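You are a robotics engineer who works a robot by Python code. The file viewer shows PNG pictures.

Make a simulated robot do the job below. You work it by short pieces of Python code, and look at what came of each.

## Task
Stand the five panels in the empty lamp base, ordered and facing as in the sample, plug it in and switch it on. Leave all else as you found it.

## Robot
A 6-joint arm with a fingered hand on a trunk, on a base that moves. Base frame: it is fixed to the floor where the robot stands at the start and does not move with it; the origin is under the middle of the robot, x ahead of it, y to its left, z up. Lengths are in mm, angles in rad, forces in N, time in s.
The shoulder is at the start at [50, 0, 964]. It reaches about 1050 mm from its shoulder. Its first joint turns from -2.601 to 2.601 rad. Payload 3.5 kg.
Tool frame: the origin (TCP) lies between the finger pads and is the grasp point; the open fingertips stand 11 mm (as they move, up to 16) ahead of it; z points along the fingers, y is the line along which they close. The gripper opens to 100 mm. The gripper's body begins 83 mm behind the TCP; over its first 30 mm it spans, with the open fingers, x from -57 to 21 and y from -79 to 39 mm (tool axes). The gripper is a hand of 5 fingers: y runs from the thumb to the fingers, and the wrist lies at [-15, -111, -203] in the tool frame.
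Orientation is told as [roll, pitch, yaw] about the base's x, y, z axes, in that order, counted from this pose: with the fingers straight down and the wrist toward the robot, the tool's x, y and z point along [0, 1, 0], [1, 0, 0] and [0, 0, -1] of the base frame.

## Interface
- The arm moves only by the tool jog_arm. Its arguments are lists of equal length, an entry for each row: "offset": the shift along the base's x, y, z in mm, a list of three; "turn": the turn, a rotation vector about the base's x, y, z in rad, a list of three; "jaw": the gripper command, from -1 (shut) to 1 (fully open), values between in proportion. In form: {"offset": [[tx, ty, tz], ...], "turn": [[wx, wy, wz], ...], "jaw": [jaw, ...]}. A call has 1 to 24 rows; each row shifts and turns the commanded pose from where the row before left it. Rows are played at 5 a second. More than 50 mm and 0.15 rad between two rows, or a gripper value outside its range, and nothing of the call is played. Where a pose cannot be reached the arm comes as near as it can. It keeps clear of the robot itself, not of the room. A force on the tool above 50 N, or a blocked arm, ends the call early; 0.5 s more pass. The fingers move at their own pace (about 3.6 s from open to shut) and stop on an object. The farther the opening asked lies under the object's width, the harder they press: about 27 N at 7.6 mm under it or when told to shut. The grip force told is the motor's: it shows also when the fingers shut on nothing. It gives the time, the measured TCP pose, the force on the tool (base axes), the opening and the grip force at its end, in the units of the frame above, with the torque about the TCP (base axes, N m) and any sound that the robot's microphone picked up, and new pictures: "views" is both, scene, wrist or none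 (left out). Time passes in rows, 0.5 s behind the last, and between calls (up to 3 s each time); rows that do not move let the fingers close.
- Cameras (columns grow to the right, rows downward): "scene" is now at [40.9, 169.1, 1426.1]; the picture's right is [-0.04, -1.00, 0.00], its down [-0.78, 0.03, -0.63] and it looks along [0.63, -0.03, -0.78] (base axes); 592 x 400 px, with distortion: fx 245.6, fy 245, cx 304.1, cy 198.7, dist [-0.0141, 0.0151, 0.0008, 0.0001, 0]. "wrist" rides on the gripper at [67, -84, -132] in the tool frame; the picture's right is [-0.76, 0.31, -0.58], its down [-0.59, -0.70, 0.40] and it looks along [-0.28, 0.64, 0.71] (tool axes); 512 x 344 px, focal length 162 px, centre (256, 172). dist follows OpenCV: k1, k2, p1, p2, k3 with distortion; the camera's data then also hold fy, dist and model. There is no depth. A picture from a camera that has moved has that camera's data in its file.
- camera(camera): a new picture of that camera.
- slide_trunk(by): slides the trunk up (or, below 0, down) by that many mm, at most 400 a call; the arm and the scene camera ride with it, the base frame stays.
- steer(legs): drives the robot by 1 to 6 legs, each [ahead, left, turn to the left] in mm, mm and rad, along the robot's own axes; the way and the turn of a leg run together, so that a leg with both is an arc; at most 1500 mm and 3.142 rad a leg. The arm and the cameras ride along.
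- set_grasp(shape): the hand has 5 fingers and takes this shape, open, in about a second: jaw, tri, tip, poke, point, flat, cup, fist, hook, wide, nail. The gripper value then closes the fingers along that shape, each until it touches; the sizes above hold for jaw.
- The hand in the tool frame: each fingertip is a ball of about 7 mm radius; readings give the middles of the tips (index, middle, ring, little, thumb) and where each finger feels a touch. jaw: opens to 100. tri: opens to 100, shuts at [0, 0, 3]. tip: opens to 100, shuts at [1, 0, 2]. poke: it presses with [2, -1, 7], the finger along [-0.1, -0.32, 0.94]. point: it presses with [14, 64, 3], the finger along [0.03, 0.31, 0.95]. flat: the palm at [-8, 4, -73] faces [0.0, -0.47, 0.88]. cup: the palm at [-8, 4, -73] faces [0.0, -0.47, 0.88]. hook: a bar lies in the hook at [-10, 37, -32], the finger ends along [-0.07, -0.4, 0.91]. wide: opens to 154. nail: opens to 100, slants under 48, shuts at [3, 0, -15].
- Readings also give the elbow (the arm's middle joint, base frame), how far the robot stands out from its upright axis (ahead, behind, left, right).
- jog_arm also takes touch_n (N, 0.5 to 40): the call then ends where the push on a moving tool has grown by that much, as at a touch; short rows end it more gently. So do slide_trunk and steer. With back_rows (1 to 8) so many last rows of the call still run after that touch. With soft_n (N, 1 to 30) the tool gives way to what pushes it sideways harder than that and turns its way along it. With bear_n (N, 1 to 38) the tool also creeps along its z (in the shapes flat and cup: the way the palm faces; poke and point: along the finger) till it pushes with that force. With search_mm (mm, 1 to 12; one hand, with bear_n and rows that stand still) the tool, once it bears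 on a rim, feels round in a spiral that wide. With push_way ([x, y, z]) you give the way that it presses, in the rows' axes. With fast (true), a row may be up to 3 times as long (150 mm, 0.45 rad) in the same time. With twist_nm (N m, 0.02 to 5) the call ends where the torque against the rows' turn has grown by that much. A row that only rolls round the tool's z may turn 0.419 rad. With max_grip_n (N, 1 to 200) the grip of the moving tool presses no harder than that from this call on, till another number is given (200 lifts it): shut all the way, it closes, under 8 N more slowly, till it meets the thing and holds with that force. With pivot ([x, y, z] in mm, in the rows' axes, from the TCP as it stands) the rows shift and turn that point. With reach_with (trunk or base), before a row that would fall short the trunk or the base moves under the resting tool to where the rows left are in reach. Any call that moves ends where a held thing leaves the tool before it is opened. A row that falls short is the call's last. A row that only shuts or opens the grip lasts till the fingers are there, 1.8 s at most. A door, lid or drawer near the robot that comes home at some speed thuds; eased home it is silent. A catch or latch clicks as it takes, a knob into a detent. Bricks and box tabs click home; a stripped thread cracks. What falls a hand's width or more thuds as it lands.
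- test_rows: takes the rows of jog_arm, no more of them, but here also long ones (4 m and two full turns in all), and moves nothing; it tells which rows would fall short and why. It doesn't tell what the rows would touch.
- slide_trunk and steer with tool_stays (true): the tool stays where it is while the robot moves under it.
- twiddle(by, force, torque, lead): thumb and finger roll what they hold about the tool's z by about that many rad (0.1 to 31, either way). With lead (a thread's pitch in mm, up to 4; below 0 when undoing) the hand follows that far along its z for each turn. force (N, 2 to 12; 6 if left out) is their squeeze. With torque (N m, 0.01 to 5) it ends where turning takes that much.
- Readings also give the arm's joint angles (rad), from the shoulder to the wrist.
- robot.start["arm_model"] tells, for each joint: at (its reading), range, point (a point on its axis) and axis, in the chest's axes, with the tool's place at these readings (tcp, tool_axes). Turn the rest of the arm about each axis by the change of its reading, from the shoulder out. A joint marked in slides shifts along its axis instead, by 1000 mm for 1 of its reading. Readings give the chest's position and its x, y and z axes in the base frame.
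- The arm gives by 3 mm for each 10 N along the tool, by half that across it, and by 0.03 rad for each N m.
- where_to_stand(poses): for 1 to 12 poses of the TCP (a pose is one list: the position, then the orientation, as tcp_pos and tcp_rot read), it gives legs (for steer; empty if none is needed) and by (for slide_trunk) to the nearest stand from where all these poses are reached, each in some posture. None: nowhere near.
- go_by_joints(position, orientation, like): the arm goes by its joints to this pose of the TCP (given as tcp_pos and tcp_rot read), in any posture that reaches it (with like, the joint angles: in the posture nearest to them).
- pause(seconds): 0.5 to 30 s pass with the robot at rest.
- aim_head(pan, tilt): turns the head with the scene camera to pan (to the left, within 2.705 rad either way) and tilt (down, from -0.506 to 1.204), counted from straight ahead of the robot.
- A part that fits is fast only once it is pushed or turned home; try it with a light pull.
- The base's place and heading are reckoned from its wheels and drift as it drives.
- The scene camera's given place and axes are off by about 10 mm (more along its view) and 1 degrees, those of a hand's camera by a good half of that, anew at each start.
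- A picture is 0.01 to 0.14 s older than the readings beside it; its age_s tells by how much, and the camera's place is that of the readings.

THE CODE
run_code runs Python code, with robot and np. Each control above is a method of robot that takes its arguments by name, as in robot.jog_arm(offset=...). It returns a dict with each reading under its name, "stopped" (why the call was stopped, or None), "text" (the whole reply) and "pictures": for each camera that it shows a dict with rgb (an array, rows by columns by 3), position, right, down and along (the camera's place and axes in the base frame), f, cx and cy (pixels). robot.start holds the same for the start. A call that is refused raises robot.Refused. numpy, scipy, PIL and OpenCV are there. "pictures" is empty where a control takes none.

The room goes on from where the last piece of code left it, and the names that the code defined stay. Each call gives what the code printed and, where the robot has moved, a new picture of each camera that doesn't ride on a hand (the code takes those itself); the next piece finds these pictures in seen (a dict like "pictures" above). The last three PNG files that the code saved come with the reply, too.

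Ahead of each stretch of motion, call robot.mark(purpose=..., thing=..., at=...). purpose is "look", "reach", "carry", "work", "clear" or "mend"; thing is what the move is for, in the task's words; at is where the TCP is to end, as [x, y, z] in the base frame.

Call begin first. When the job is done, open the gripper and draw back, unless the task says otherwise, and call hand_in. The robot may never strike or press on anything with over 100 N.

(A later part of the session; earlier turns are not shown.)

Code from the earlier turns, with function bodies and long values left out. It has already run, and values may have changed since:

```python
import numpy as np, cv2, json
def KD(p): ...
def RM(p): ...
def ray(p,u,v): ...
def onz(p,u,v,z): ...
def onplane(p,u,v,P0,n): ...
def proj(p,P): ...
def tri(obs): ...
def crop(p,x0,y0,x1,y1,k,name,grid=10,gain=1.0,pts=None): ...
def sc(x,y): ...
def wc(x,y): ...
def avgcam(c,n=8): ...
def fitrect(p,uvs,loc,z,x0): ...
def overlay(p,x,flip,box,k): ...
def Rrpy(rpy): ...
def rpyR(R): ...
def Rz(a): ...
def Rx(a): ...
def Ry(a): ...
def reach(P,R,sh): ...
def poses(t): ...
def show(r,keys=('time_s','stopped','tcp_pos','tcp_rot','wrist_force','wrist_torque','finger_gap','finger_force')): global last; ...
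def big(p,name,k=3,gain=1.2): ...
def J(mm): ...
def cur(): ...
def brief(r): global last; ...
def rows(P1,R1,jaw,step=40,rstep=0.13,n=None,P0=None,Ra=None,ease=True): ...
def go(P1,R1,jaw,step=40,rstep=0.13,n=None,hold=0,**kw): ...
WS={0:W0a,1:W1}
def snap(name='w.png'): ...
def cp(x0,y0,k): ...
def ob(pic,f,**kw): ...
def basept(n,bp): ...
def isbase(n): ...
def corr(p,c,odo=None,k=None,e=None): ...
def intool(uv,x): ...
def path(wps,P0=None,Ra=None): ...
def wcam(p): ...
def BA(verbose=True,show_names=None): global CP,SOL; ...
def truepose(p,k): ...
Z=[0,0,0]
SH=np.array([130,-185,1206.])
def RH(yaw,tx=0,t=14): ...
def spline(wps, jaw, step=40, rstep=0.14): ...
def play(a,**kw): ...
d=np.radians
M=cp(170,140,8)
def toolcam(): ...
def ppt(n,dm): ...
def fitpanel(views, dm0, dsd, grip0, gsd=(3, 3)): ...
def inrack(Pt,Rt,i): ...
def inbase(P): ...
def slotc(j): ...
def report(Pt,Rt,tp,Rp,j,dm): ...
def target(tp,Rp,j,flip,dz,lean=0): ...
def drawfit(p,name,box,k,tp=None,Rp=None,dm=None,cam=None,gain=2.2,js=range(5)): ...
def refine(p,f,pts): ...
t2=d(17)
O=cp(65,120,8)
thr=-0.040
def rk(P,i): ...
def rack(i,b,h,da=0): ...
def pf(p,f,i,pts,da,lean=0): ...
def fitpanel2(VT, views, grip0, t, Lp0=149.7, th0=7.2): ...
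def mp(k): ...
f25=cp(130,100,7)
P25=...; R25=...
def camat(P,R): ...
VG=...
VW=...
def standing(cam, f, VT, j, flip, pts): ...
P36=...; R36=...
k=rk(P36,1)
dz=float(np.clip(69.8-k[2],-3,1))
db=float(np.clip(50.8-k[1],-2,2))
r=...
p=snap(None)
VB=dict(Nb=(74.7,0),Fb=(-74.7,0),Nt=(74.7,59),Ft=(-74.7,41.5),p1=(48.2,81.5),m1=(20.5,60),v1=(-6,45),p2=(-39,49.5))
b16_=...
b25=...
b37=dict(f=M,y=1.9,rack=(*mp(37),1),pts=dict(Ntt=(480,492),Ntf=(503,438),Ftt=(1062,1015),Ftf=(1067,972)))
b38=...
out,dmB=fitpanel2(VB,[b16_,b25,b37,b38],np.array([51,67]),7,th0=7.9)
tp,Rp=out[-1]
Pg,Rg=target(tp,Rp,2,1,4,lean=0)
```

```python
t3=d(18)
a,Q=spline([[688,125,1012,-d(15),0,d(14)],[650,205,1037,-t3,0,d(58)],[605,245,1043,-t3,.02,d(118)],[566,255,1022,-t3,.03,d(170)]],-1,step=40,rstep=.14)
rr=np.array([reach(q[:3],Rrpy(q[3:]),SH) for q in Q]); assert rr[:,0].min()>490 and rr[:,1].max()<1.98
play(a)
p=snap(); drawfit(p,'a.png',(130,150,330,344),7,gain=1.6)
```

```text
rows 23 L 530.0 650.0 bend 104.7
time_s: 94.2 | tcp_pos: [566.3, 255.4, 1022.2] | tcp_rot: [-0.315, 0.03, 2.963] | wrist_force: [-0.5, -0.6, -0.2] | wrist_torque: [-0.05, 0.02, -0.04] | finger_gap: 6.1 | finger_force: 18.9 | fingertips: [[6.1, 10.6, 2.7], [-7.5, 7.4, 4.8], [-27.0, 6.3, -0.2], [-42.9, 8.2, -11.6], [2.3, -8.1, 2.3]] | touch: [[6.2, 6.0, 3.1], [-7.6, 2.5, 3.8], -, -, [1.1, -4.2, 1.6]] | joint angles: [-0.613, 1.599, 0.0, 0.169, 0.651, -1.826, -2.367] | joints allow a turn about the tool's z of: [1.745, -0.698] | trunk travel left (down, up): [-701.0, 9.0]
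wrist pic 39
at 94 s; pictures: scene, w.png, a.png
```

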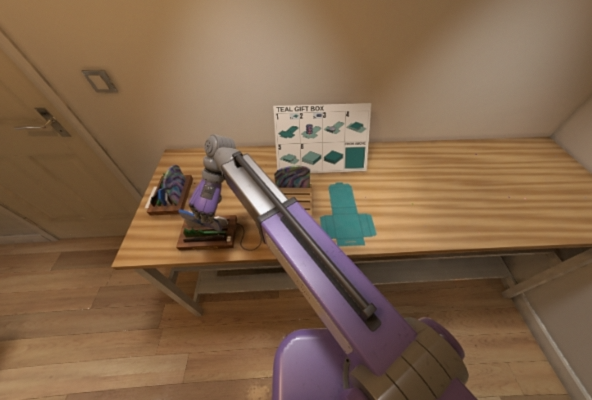

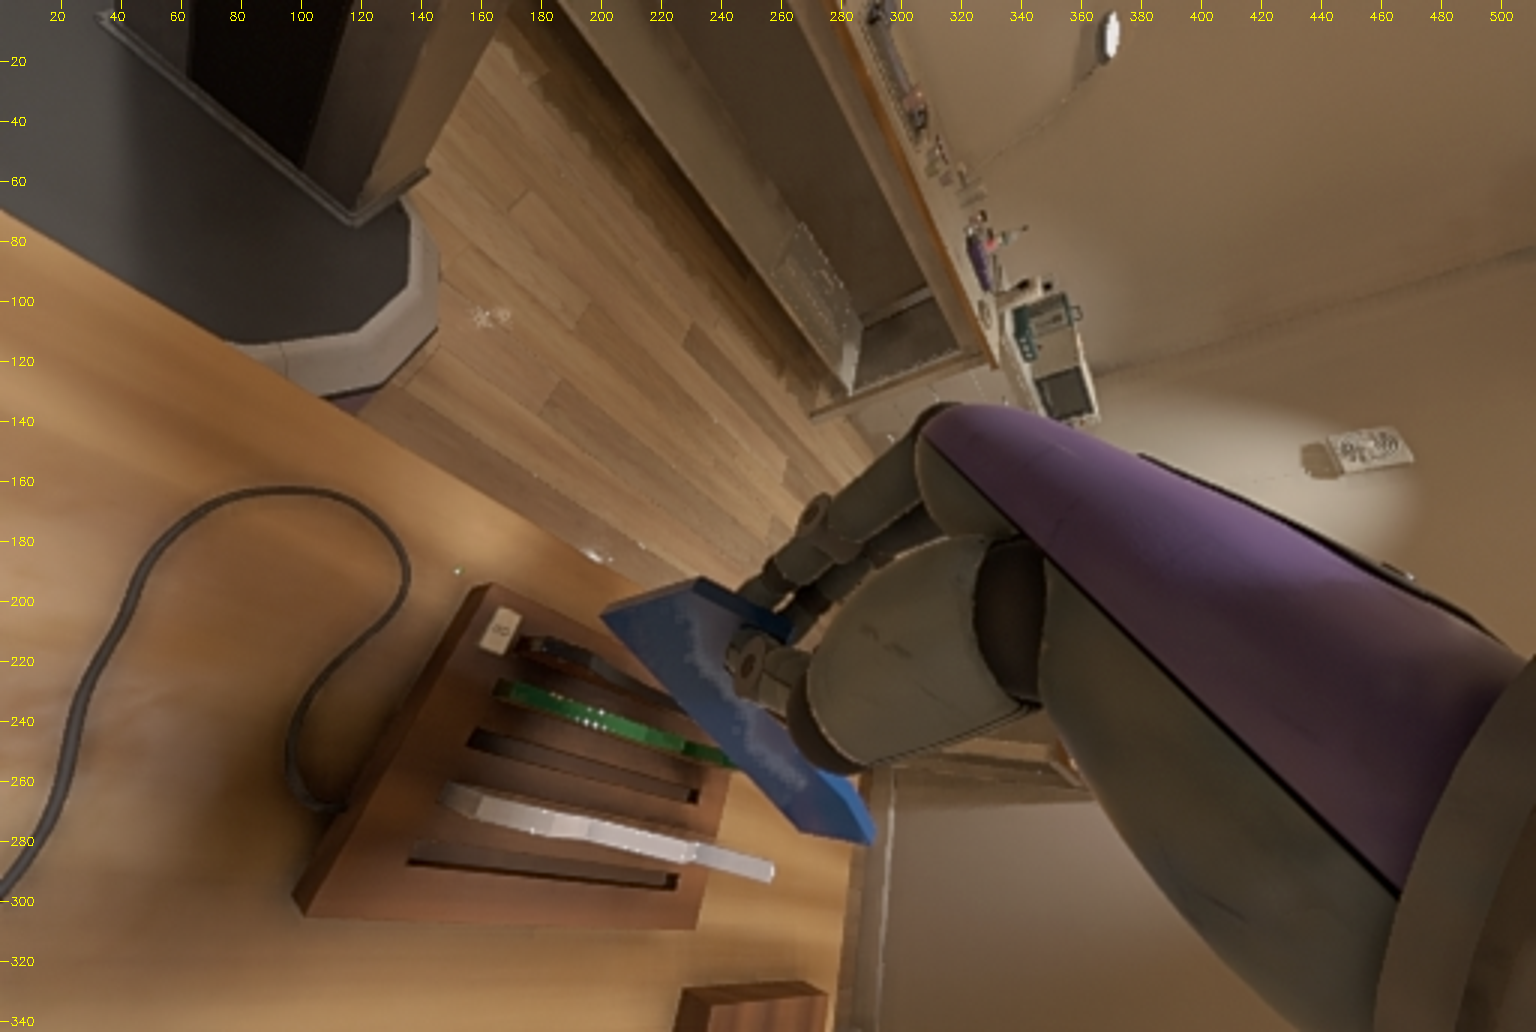

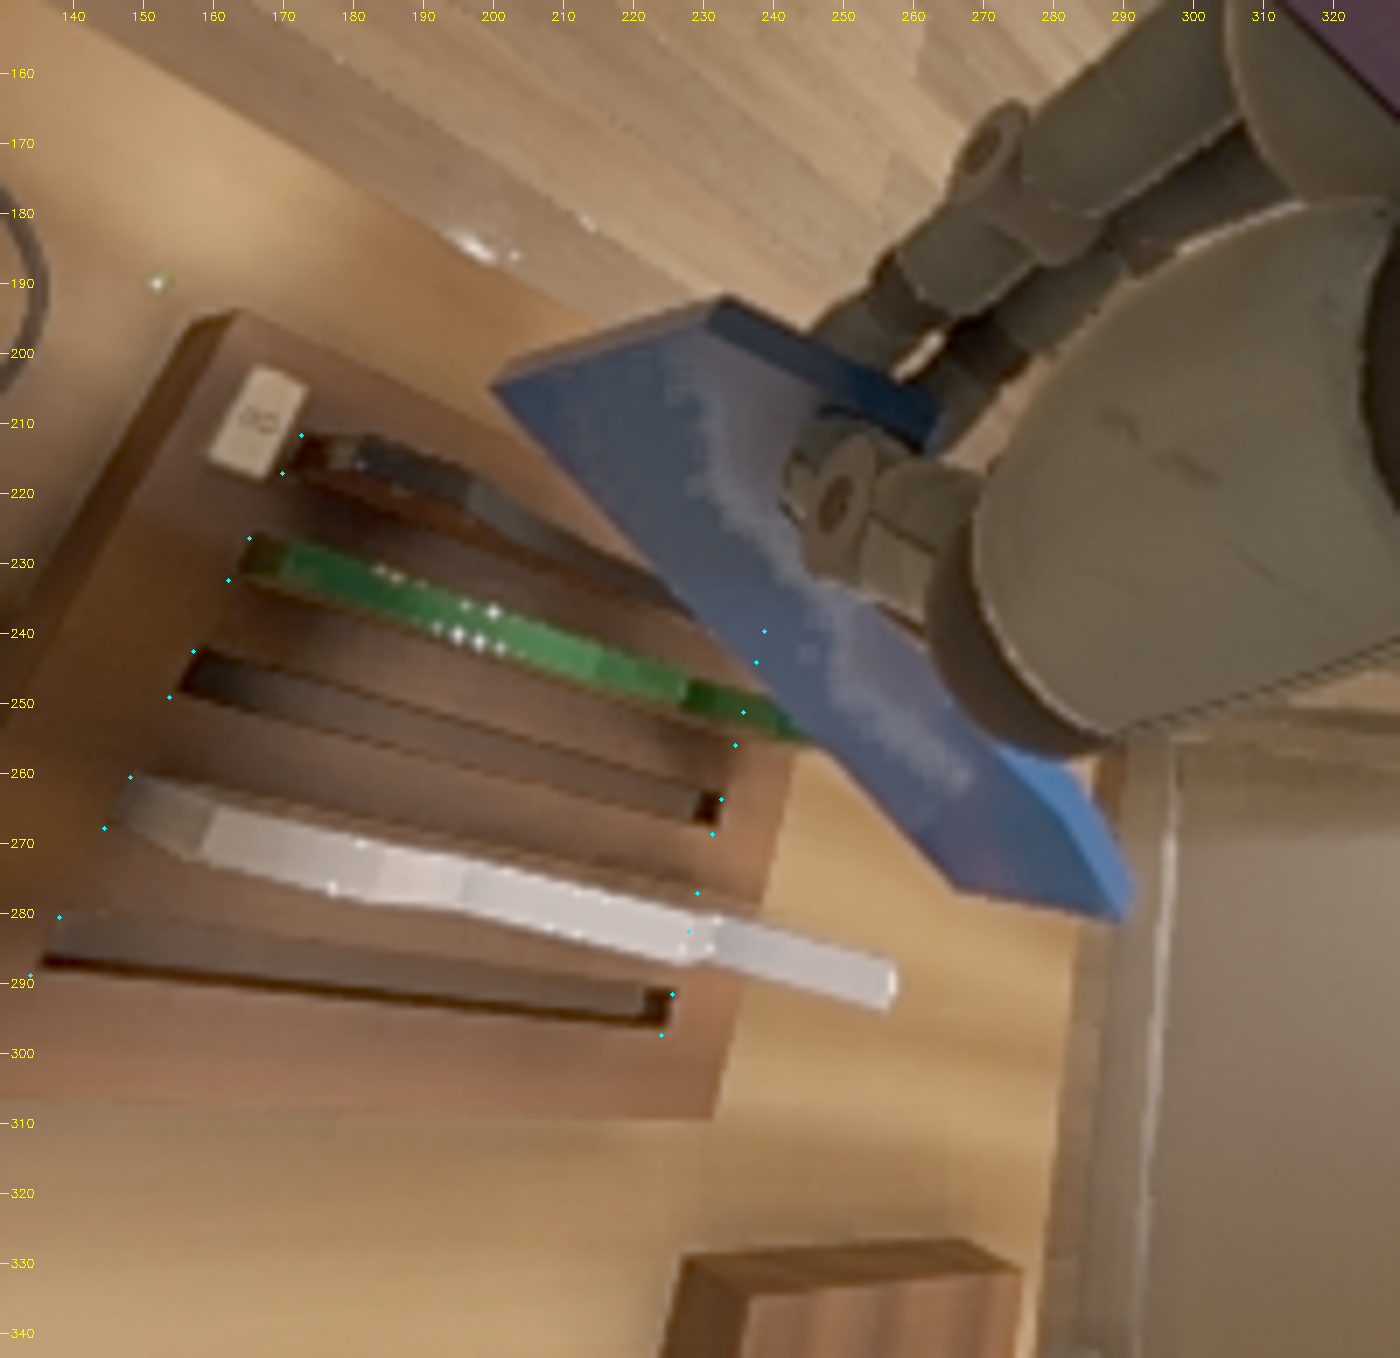

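```python
f39=cp(130,150,7)
b39=dict(f=f39,y=.3,pts=dict(Nbt=(487,389),Ntt=(698,331),Ntf=(725,292),p1t=(923,454),p1f=(945,409),Ftt=(1123,925),Ftf=(1137,886),Fbt=(957,890),p2f=(1073,776),p2t=(1057,822),Nbt_Fbt=(880,807)))
out,dmB=fitpanel2(VB,[b16_,b25,b37,b38,b39],np.array([51,67]),7,th0=7.9)
tp,Rp=out[-1]
P,R=refine(WS[39],f39,dict(b_FR=(240,310),b_BL=(712,1121),s2Rf=(198,646),s2Rb=(174,691),s2Lf=(724,794),s2Lb=(716,829),s4Lf=(675,988),s4Lb=(666,1029),s4Rb=(35,968),s1Rf=(254,534),s1Rb=(233,574),btnFR=(258,362),btnFL=(308,385),btnBL=(259,481),btnBR=(205,460)))
cw=camat(P,R)
standing(cw,f39,VW,3,1,dict(p3b=(888,1011),p3r=(898,962),Ntr=(218,806),Ntb=(197,861),p2r=(705,912),p2b=(688,967)))
for lean in (0,-.05,-.09):
  for dz in (45,4,-11):
    Pg,Rg=target(tp,Rp,2,1,dz,lean=lean); L_,b_=reach(Pg,Rg,SH); print(lean,dz,Pg,rpyR(Rg),round(L_),np.degrees(b_).round(1))
```

```text
L,th,grip [149.691   7.697  50.789  67.426] V [ 74.7   0.  -74.7  -0.   74.7  59.6 -74.7  41.   48.4  81.5  20.5  60.   -6.5  46.1 -39.4  48.6] rms 0.7 [((3, 'Ntt'), np.float64(-2.8)), ((3, 'Ftf'), np.float64(-2.4))]
 t [ 33.421 -76.21  101.552] rot deg [13.701  9.901 -1.455] sd [0.31 0.52 0.78] [0.56 0.22 0.2 ]
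 t [ -3.337 -40.103  78.542] rot deg [ 6.108 -9.657  0.795] sd [0.34 0.61 0.73] [0.66 0.24 0.18]
 t [-42.245   0.842  75.38 ] rot deg [0.031 0.296 0.464] sd [0.46 0.98 0.7 ] [1.13 0.22 0.29]
 t [-36.078 -12.018  77.333] rot deg [ 1.605  2.823 13.966] sd [0.45 0.42 0.75] [0.48 0.3  0.25]
 t [-33.938  -7.52   79.235] rot deg [-1.101  4.993 10.162] sd [0.43 0.38 0.75] [0.4  0.26 0.21]
refine [ 1.812 -0.816 -0.644 -0.003 -0.003 -0.003] rms px 0.19
slot 4 depth 8.3+-0.7 roll 1.0+-0.5 lean -0.4+-0.3 rms 0.68
0 45 [614.898 269.935 986.418] [-0.207  0.027 -2.947] 745 115.7
0 4 [614.898 269.935 945.418] [-0.207  0.027 -2.947] 746 112.9
0 -11 [614.898 269.935 930.418] [-0.207  0.027 -2.947] 748 111.9
-0.05 45 [611.384 269.872 986.301] [-0.198  0.076 -2.947] 733 113.7
-0.05 4 [611.384 269.872 945.301] [-0.198  0.076 -2.947] 735 110.8
-0.05 -11 [611.384 269.872 930.301] [-0.198  0.076 -2.947] 736 109.7
-0.09 45 [608.58  269.821 986.081] [-0.191  0.115 -2.946] 724 112.1
-0.09 4 [608.58  269.821 945.081] [-0.191  0.115 -2.946] 726 109.1
-0.09 -11 [608.58  269.821 930.081] [-0.191  0.115 -2.946] 727 108.0
at 94 s; pictures: none, as the robot has not moved
```

```python
def prof_pts(VT,n=2.):
    pts=sorted([v for k,v in VT.items() if k[1]!='b']); u=np.array(pts); us=np.arange(-74.7,75,n); hs=np.interp(us,u[:,0],u[:,1])
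    return np.array([(a,b) for a,h in zip(us,hs) for b in np.linspace(0,h,int(h/4)+2)])
from scipy.spatial import cKDTree
VD=dict(Nt=(74.7,37.3),Ft=(-74.7,23.2),p1=(51,45),m1=(30,34),v1=(7,25))
def cloud(VT,j,flip):
    q=prof_pts(VT); return np.vstack([slotc(j)+(np.c_[np.full(len(q),s_),q[:,0]*(-1 if flip else 1),q[:,1]-11])@Rz(SOL['base'][2]).T for s_ in (-4,4)])
tree=cKDTree(np.vstack([cloud(VD,0,1),cloud(VG,1,0),cloud(VW,3,1)]))
Pg,Rg=target(tp,Rp,2,1,9,lean=-.04); e=rpyR(Rg); e[2]+=2*np.pi-.008
off=cur()[0]-P
a,Q=spline([[585,264,1003,-d(17),.08,d(185)],[608,269,987,-d(14.5),.09,e[2]],[*(Pg+off),*e]],-1,step=18,rstep=.09)
q=prof_pts(VB); loc=np.vstack([np.c_[q[:,0],np.full(len(q),s_),-q[:,1]] for s_ in (-4,4)])@Rp.T+tp
cl=[tree.query(loc@Rrpy(x[3:]).T+x[:3]-off)[0].min().round(1) for x in Q]; print(cl)
rr=np.array([reach(x[:3],Rrpy(x[3:]),SH) for x in Q]); assert min(cl)>7 and rr[:,1].max()<1.985
play(a)
p=snap(None); crop(p,160,165,310,315,10,'a.png',gain=1.8)
```

```text
rows 8 L 650.0 735.0 bend 111.9
[np.float64(19.1), np.float64(22.9), np.float64(27.6), np.float64(25.6), np.float64(15.5), np.float64(11.2), np.float64(13.4), np.float64(12.8), np.float64(13.0)]
time_s: 96.2 | tcp_pos: [611.9, 271.0, 949.8] | tcp_rot: [-0.197, 0.068, -2.956] | wrist_force: [-0.3, 0.2, -1.0] | wrist_torque: [-0.01, -0.01, 0.01] | finger_gap: 6.1 | finger_force: 19.6 | fingertips: [[6.1, 10.6, 2.7], [-7.5, 7.4, 4.8], [-27.0, 6.3, -0.2], [-42.9, 8.2, -11.6], [2.3, -8.1, 2.3]] | touch: [[7.4, 5.5, 3.0], [-7.7, 3.8, 4.6], -, -, [0.9, -4.1, 1.2]] | joint angles: [-0.658, 1.51, 0.0, 0.255, 0.429, -1.943, -2.676] | joints allow a turn about the tool's z of: [5.585, -0.349] | trunk travel left (down, up): [-701.0, 9.0]
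wrist pic 40
at 96 s; pictures: scene, a.png
```

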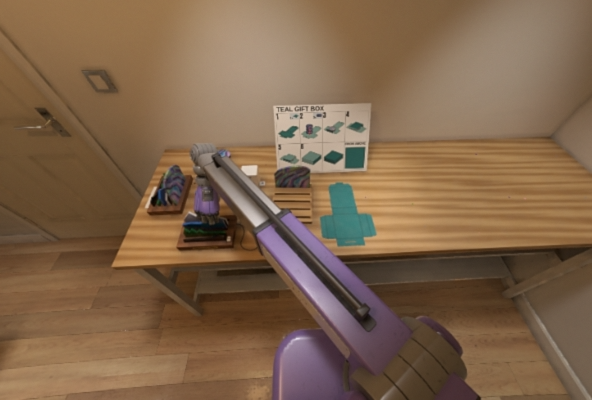

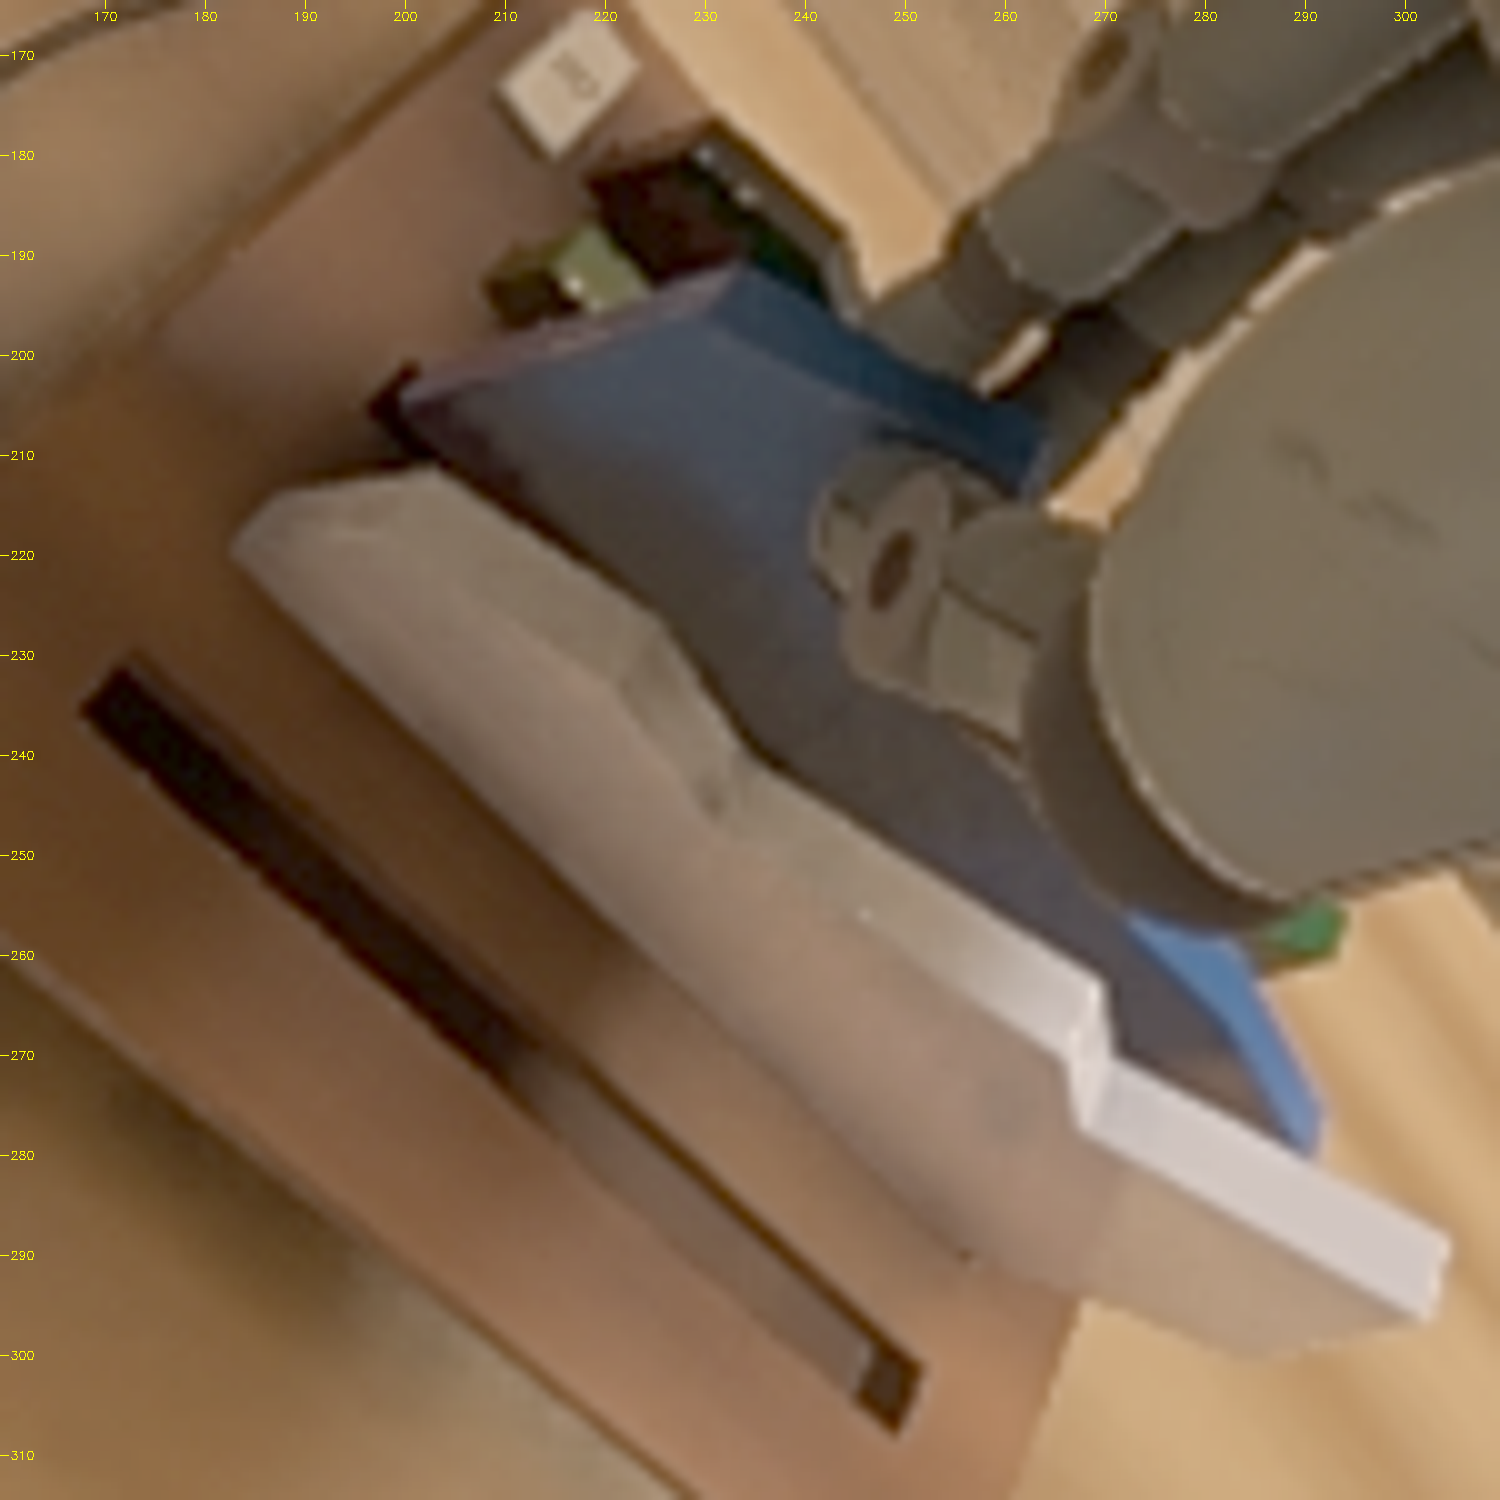

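```python
f40=cp(160,165,10)
def inv(x0,y0,k,uv): return ((uv[0]-x0+.5)*k-.5,(uv[1]-y0+.5)*k-.5)
b40=dict(f=f40,y=.3,pts=dict(Nbt=(394,408),Ntt=(700,318),Ntf=(737,262),p1t=(1027,497),p1f=(1051,437),Ftf=(1326,1112),p2f=(1236,950),p2t=(1212,1017),Fbt=inv(160,165,10,np.array(f39(957,890))+[0,-.2]),Ftt=inv(160,165,10,np.array(f39(1123,925))+[.1,-.35])))
out,dmB=fitpanel2(VB,[b16_,b25,b37,b39,b40],np.array([51,67]),7,th0=7.9)
tp,Rp=out[-1]
P,R=refine(WS[40],f40,dict(s2Rf=(413,358),s2Rb=(364,406),s1Rb=(478,288),s0Rb=(578,185),s4Rf=(136,648),s4Rb=(74,711),s4Lf=(929,1370),s4Lb=(902,1441),s3Rb=(222,552),s3Lb=(968,1262),btnFL=(643,64),btnBL=(555,161),btnBR=(497,90)))
report(P,R,tp,Rp,2,dmB); report(P,R,*out[-2],2,dmB)
standing(camat(P,R),f40,VW,3,1,dict(p3b=(1431,1322),p3r=(1455,1240),Ntr=(433,463),p1r=(660,613),p1b=(612,686),p2r=(1101,981),p2b=(1066,1062),v2b=(1077,1132),v2r=(1113,1056),Ftb=(1272,1363)))
```

```text
L,th,grip [149.676   7.711  50.845  67.539] V [ 74.7  -0.  -74.7   0.   74.7  59.4 -74.7  41.2  47.9  81.3  20.5  60.   -6.7  46.2 -39.7  48.6] rms 0.62 []
 t [ 33.404 -76.289 102.061] rot deg [13.859  9.778 -1.399] sd [0.31 0.52 0.77] [0.56 0.22 0.2 ]
 t [ -3.295 -40.157  78.815] rot deg [ 6.273 -9.815  0.912] sd [0.34 0.61 0.73] [0.66 0.24 0.18]
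 t [-42.268   0.881  75.515] rot deg [0.096 0.357 0.509] sd [0.46 0.98 0.69] [1.12 0.22 0.29]
 t [-33.969  -7.474  79.454] rot deg [-0.909  4.997 10.225] sd [0.43 0.39 0.74] [0.4  0.26 0.21]
 t [-33.782  -7.54   79.211] rot deg [-0.455  5.186  9.927] sd [0.44 0.43 0.74] [0.45 0.27 0.22]
refine [ 0.688 -1.054 -0.088 -0.001 -0.001  0.   ] rms px 0.32
  end 1 [  0.811 -75.256   8.672]
  end -1 [ 1.644 74.414  7.679]
  up [-0.055  0.007  0.998]
  end 1 [  0.371 -75.036   8.252]
  end -1 [ 1.905 74.63   7.687]
  up [-0.046  0.004  0.999]
slot 4 depth 9.5+-0.4 roll 0.9+-0.3 lean 1.1+-0.3 rms 0.90
at 96 s; pictures: none, as the robot has not moved
```

```python
r=robot.jog_arm(offset=[[-.9,-.9,-3],[0,0,-3]]+[[0,0,-1.6]]*4,turn=[[.016,0,.007]]+[Z]*5,jaw=[-1]*6,touch_n=4); brief(r)
p=snap(None); crop(p,160,160,310,315,9,'a.png',gain=1.8); report(*cur(),tp,Rp,2,dmB)
```

```text
time_s: 98.0 | tcp_pos: [609.2, 268.8, 937.9] | tcp_rot: [-0.21, 0.069, -2.947] | wrist_force: [1.2, -0.3, -0.7] | wrist_torque: [-0.02, 0.05, -0.06] | finger_gap: 6.2 | finger_force: 19.5 | fingertips: [[6.1, 10.6, 2.7], [-7.5, 7.4, 4.8], [-27.0, 6.3, -0.2], [-42.9, 8.2, -11.6], [2.2, -9.0, 2.3]] | touch: [[6.9, 5.4, 2.8], [-6.5, 2.9, 3.6], -, -, [0.8, -4.3, 2.2]] | joint angles: [-0.654, 1.492, 0.0, 0.253, 0.433, -1.927, -2.698] | joints allow a turn about the tool's z of: [5.585, -0.349] | trunk travel left (down, up): [-701.0, 9.0]
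wrist pic 41
  end 1 [ -2.51  -75.305  -3.496]
  end -1 [-3.127 74.365 -2.356]
  up [-0.053 -0.008  0.999]
at 98 s; pictures: scene, a.png
```

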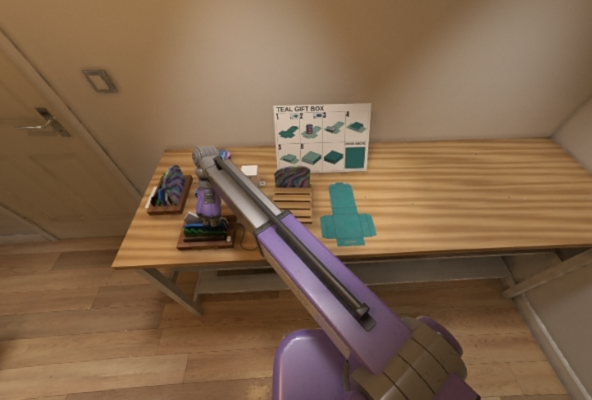

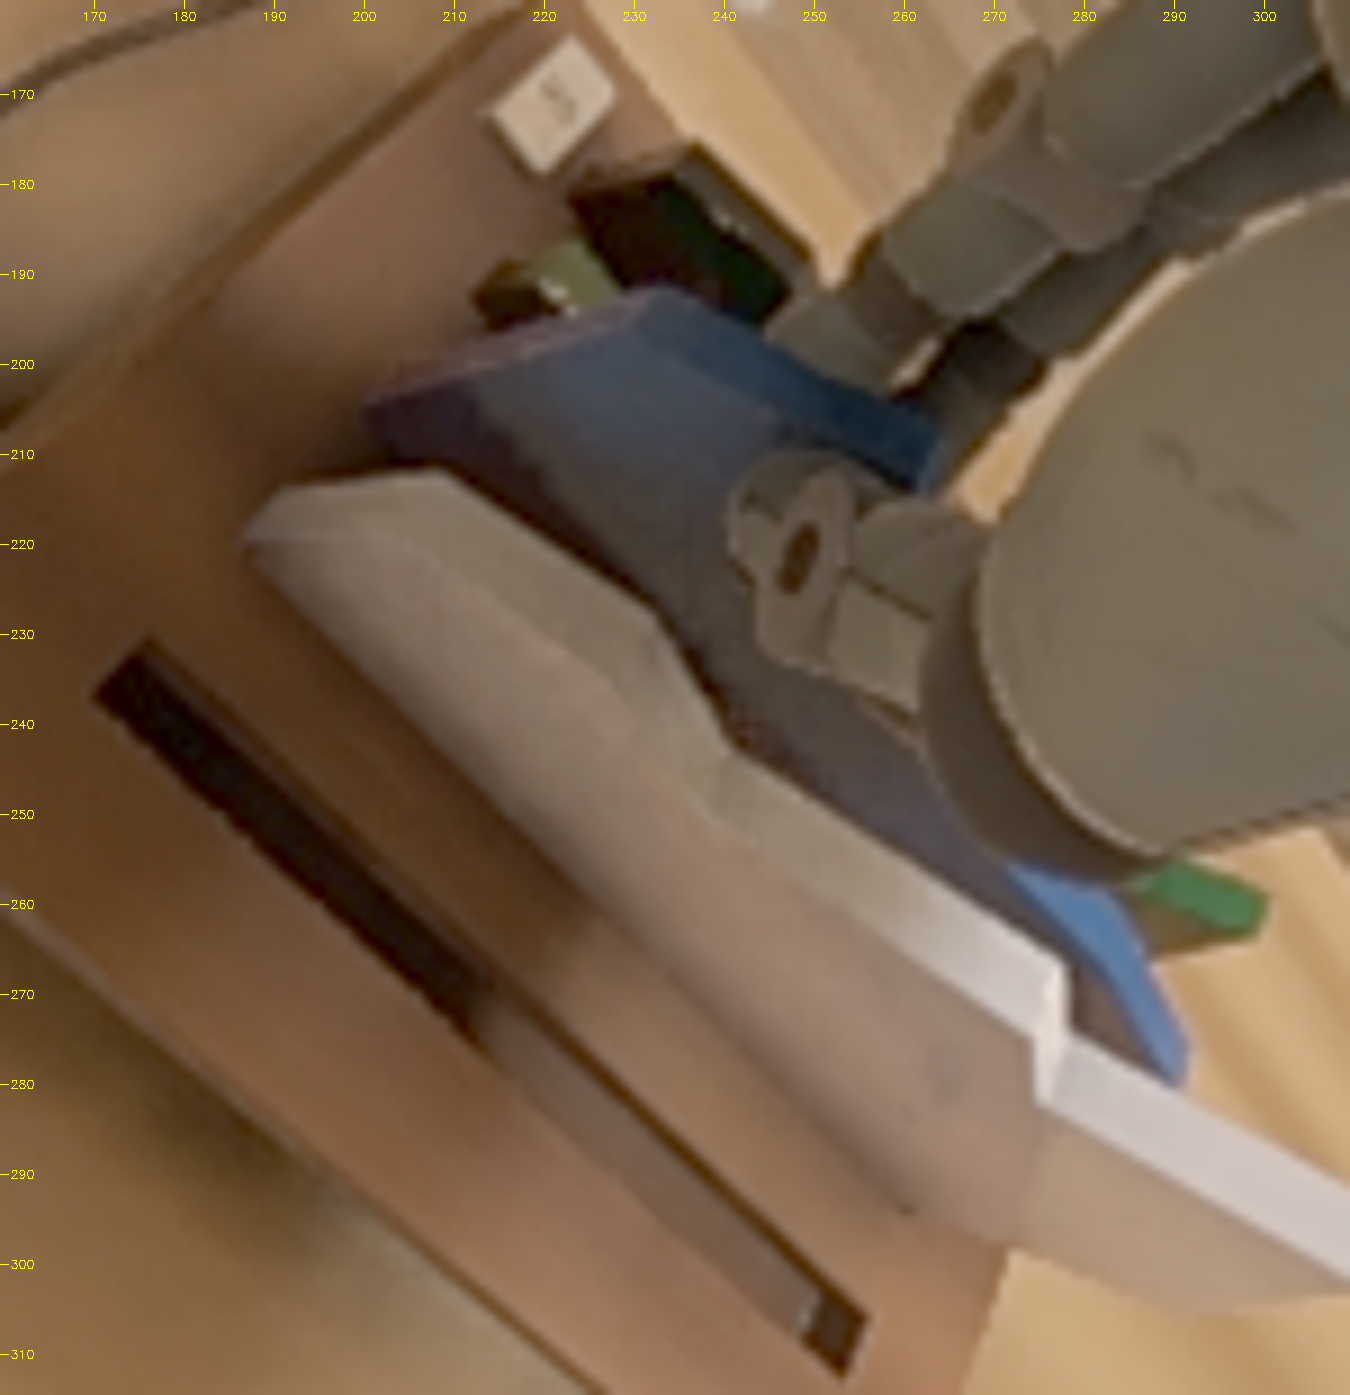

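```python
r=robot.jog_arm(offset=[[.4,.3,-2]]*2+[[.3,0,-2]]+[[0,0,-1.4]]*4,turn=[[-.004,0,0]]*2+[Z]*5,jaw=[-1]*7,touch_n=4); brief(r)
p=snap(None); crop(p,170,155,330,320,8,'a.png',gain=1.8); report(*cur(),tp,Rp,2,dmB)
```

```text
time_s: 100.1 | tcp_pos: [610.5, 271.2, 930.6] | tcp_rot: [-0.2, 0.067, -2.944] | wrist_force: [-0.1, -0.1, 0.6] | wrist_torque: [-0.02, 0.0, 0.03] | finger_gap: 6.6 | finger_force: 19.9 | fingertips: [[6.1, 10.6, 2.7], [-7.5, 7.4, 4.8], [-27.0, 6.3, -0.2], [-42.9, 8.2, -11.6], [2.2, -9.0, 2.3]] | touch: [[7.0, 5.0, 3.4], [-7.1, 3.2, 3.2], -, -, [1.3, -3.5, 1.8]] | joint angles: [-0.658, 1.482, 0.0, 0.257, 0.426, -1.922, -2.697] | joints allow a turn about the tool's z of: [5.585, -0.349] | trunk travel left (down, up): [-701.0, 9.0] | stopped in row 7: the force on the tool changed by as much as was asked; the commanded pose now lies on the row's line, as far along as the tool got
wrist pic 42
  end 1 [ -1.125 -73.634 -10.551]
  end -1 [ -2.089  76.038 -10.933]
  up [-0.053  0.002  0.999]
at 100 s; pictures: scene, a.png
```

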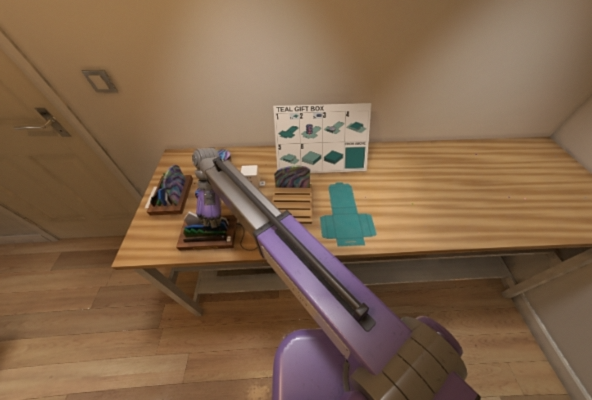

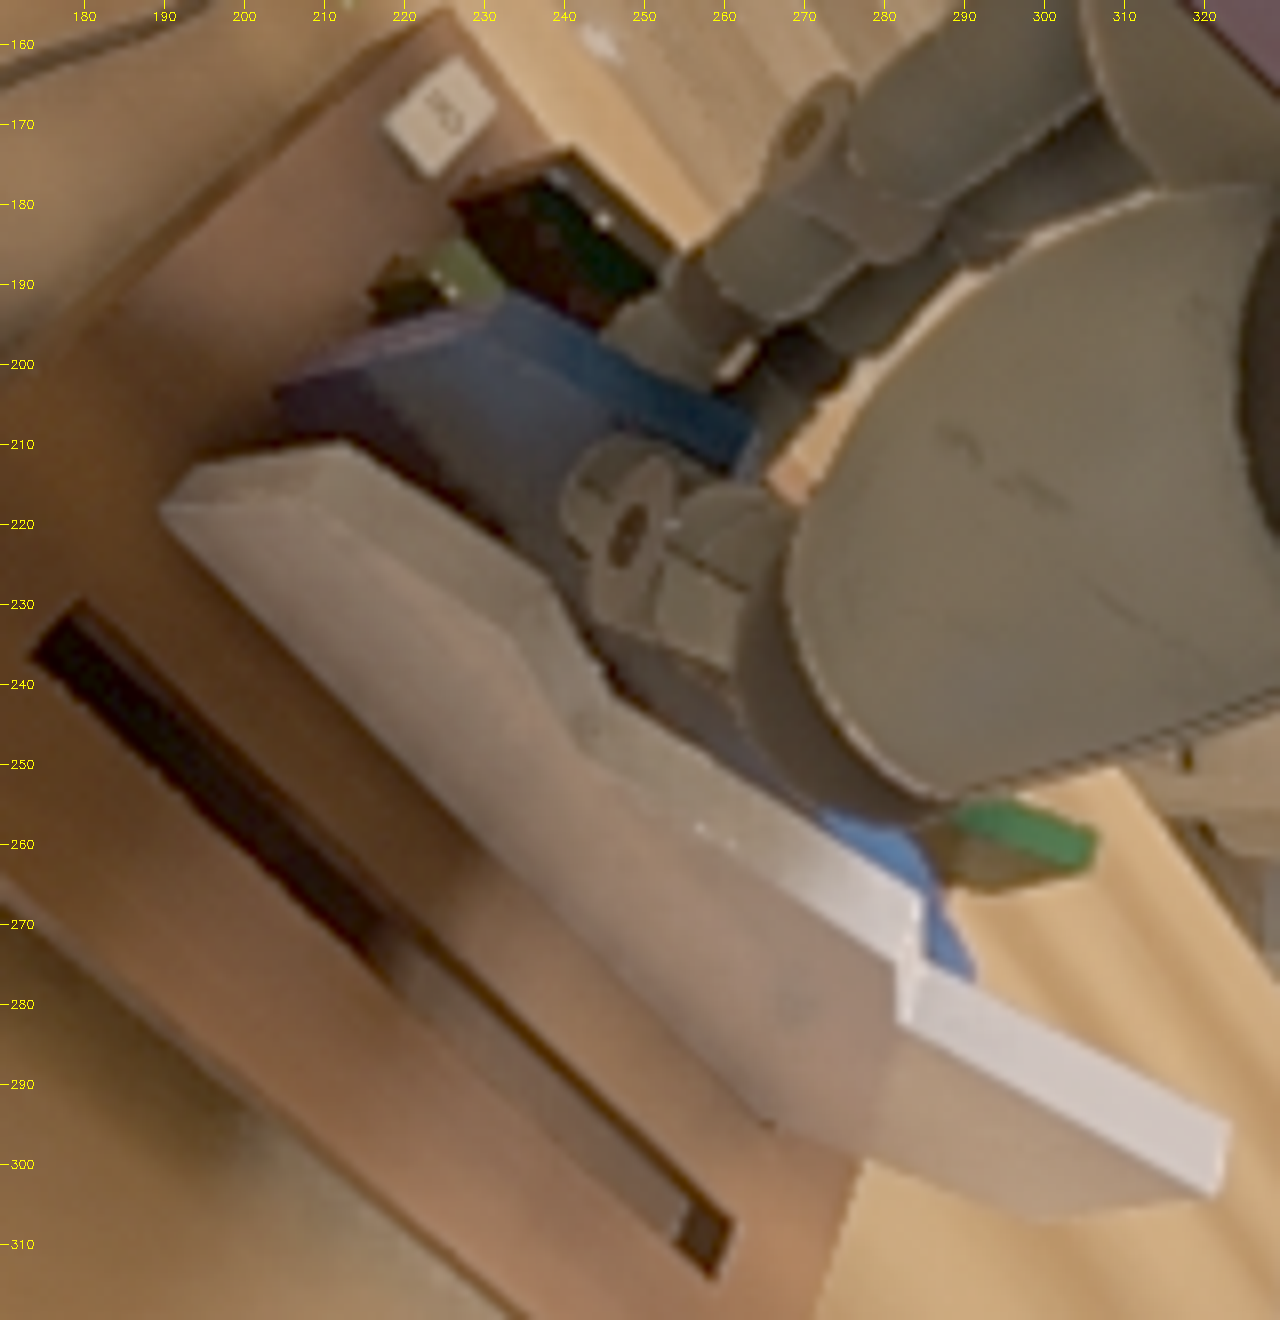

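```python
robot.mark(purpose='clear',thing='blue panel',at=[610,268,962])
r=robot.jog_arm(offset=[Z,Z,[0,0,1.5],[0,0,10],[0,-2,20]],turn=[Z]*5,jaw=[J(16)]*5); brief(r)
p=snap(None); crop(p,150,150,320,320,8,'b.png',gain=1.7)
assert not r['stopped'] and 'touch' not in r['text']
robot.mark(purpose='reach',thing='sky panel',at=rack(4,-5,112).tolist())
pg=rack(4,-5,165,-2)
a,Q=spline([[618,245,1005,-d(14),.03,d(145)],[680,175,1030,-t2,0,d(70)],[785,45,1032,-t2,0,d(14)],[*pg,-t2,0,thr]],J(32),step=49,rstep=.149)
play(a)
p=snap(None); crop(p,140,140,320,290,8,'a.png',gain=1.5); print(rk(cur()[0],4))
```

```text
time_s: 102.4 | tcp_pos: [610.9, 268.2, 962.7] | tcp_rot: [-0.203, 0.068, -2.947] | wrist_force: [-0.5, -0.9, 0.5] | wrist_torque: [0.0, -0.01, -0.01] | finger_gap: 18.8 | finger_force: 0.1 | fingertips: [[5.5, 15.0, 2.7], [-11.0, 14.6, 2.9], [-28.7, 14.8, -0.7], [-43.3, 16.9, -10.7], [-0.4, -15.3, 2.1]] | joint angles: [-0.654, 1.525, 0.0, 0.253, 0.431, -1.962, -2.681] | joints allow a turn about the tool's z of: [5.585, -0.349] | trunk travel left (down, up): [-701.0, 9.0]
wrist pic 43
rows 24 L 542.0 734.0 bend 112.3
time_s: 107.6 | tcp_pos: [830.4, -6.1, 1014.0] | tcp_rot: [-0.299, 0.003, -0.037] | wrist_force: [0.5, 0.7, -0.2] | wrist_torque: [0.03, 0.01, -0.01] | finger_gap: 35.3 | finger_force: 0.1 | fingertips: [[5.6, 23.3, 3.3], [-11.3, 22.7, 2.8], [-28.1, 23.3, 0.1], [-43.1, 26.4, -10.4], [0.1, -23.7, 1.7]] | joint angles: [-0.368, 1.581, 0.0, 0.152, -0.532, -1.1, 0.433] | joints allow a turn about the tool's z of: [1.571, -1.571] | trunk travel left (down, up): [-701.0, 9.0]
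wrist pic 44
[-0.9, -4.4, 165.2]
at 108 s; pictures: scene, b.png, a.png
```

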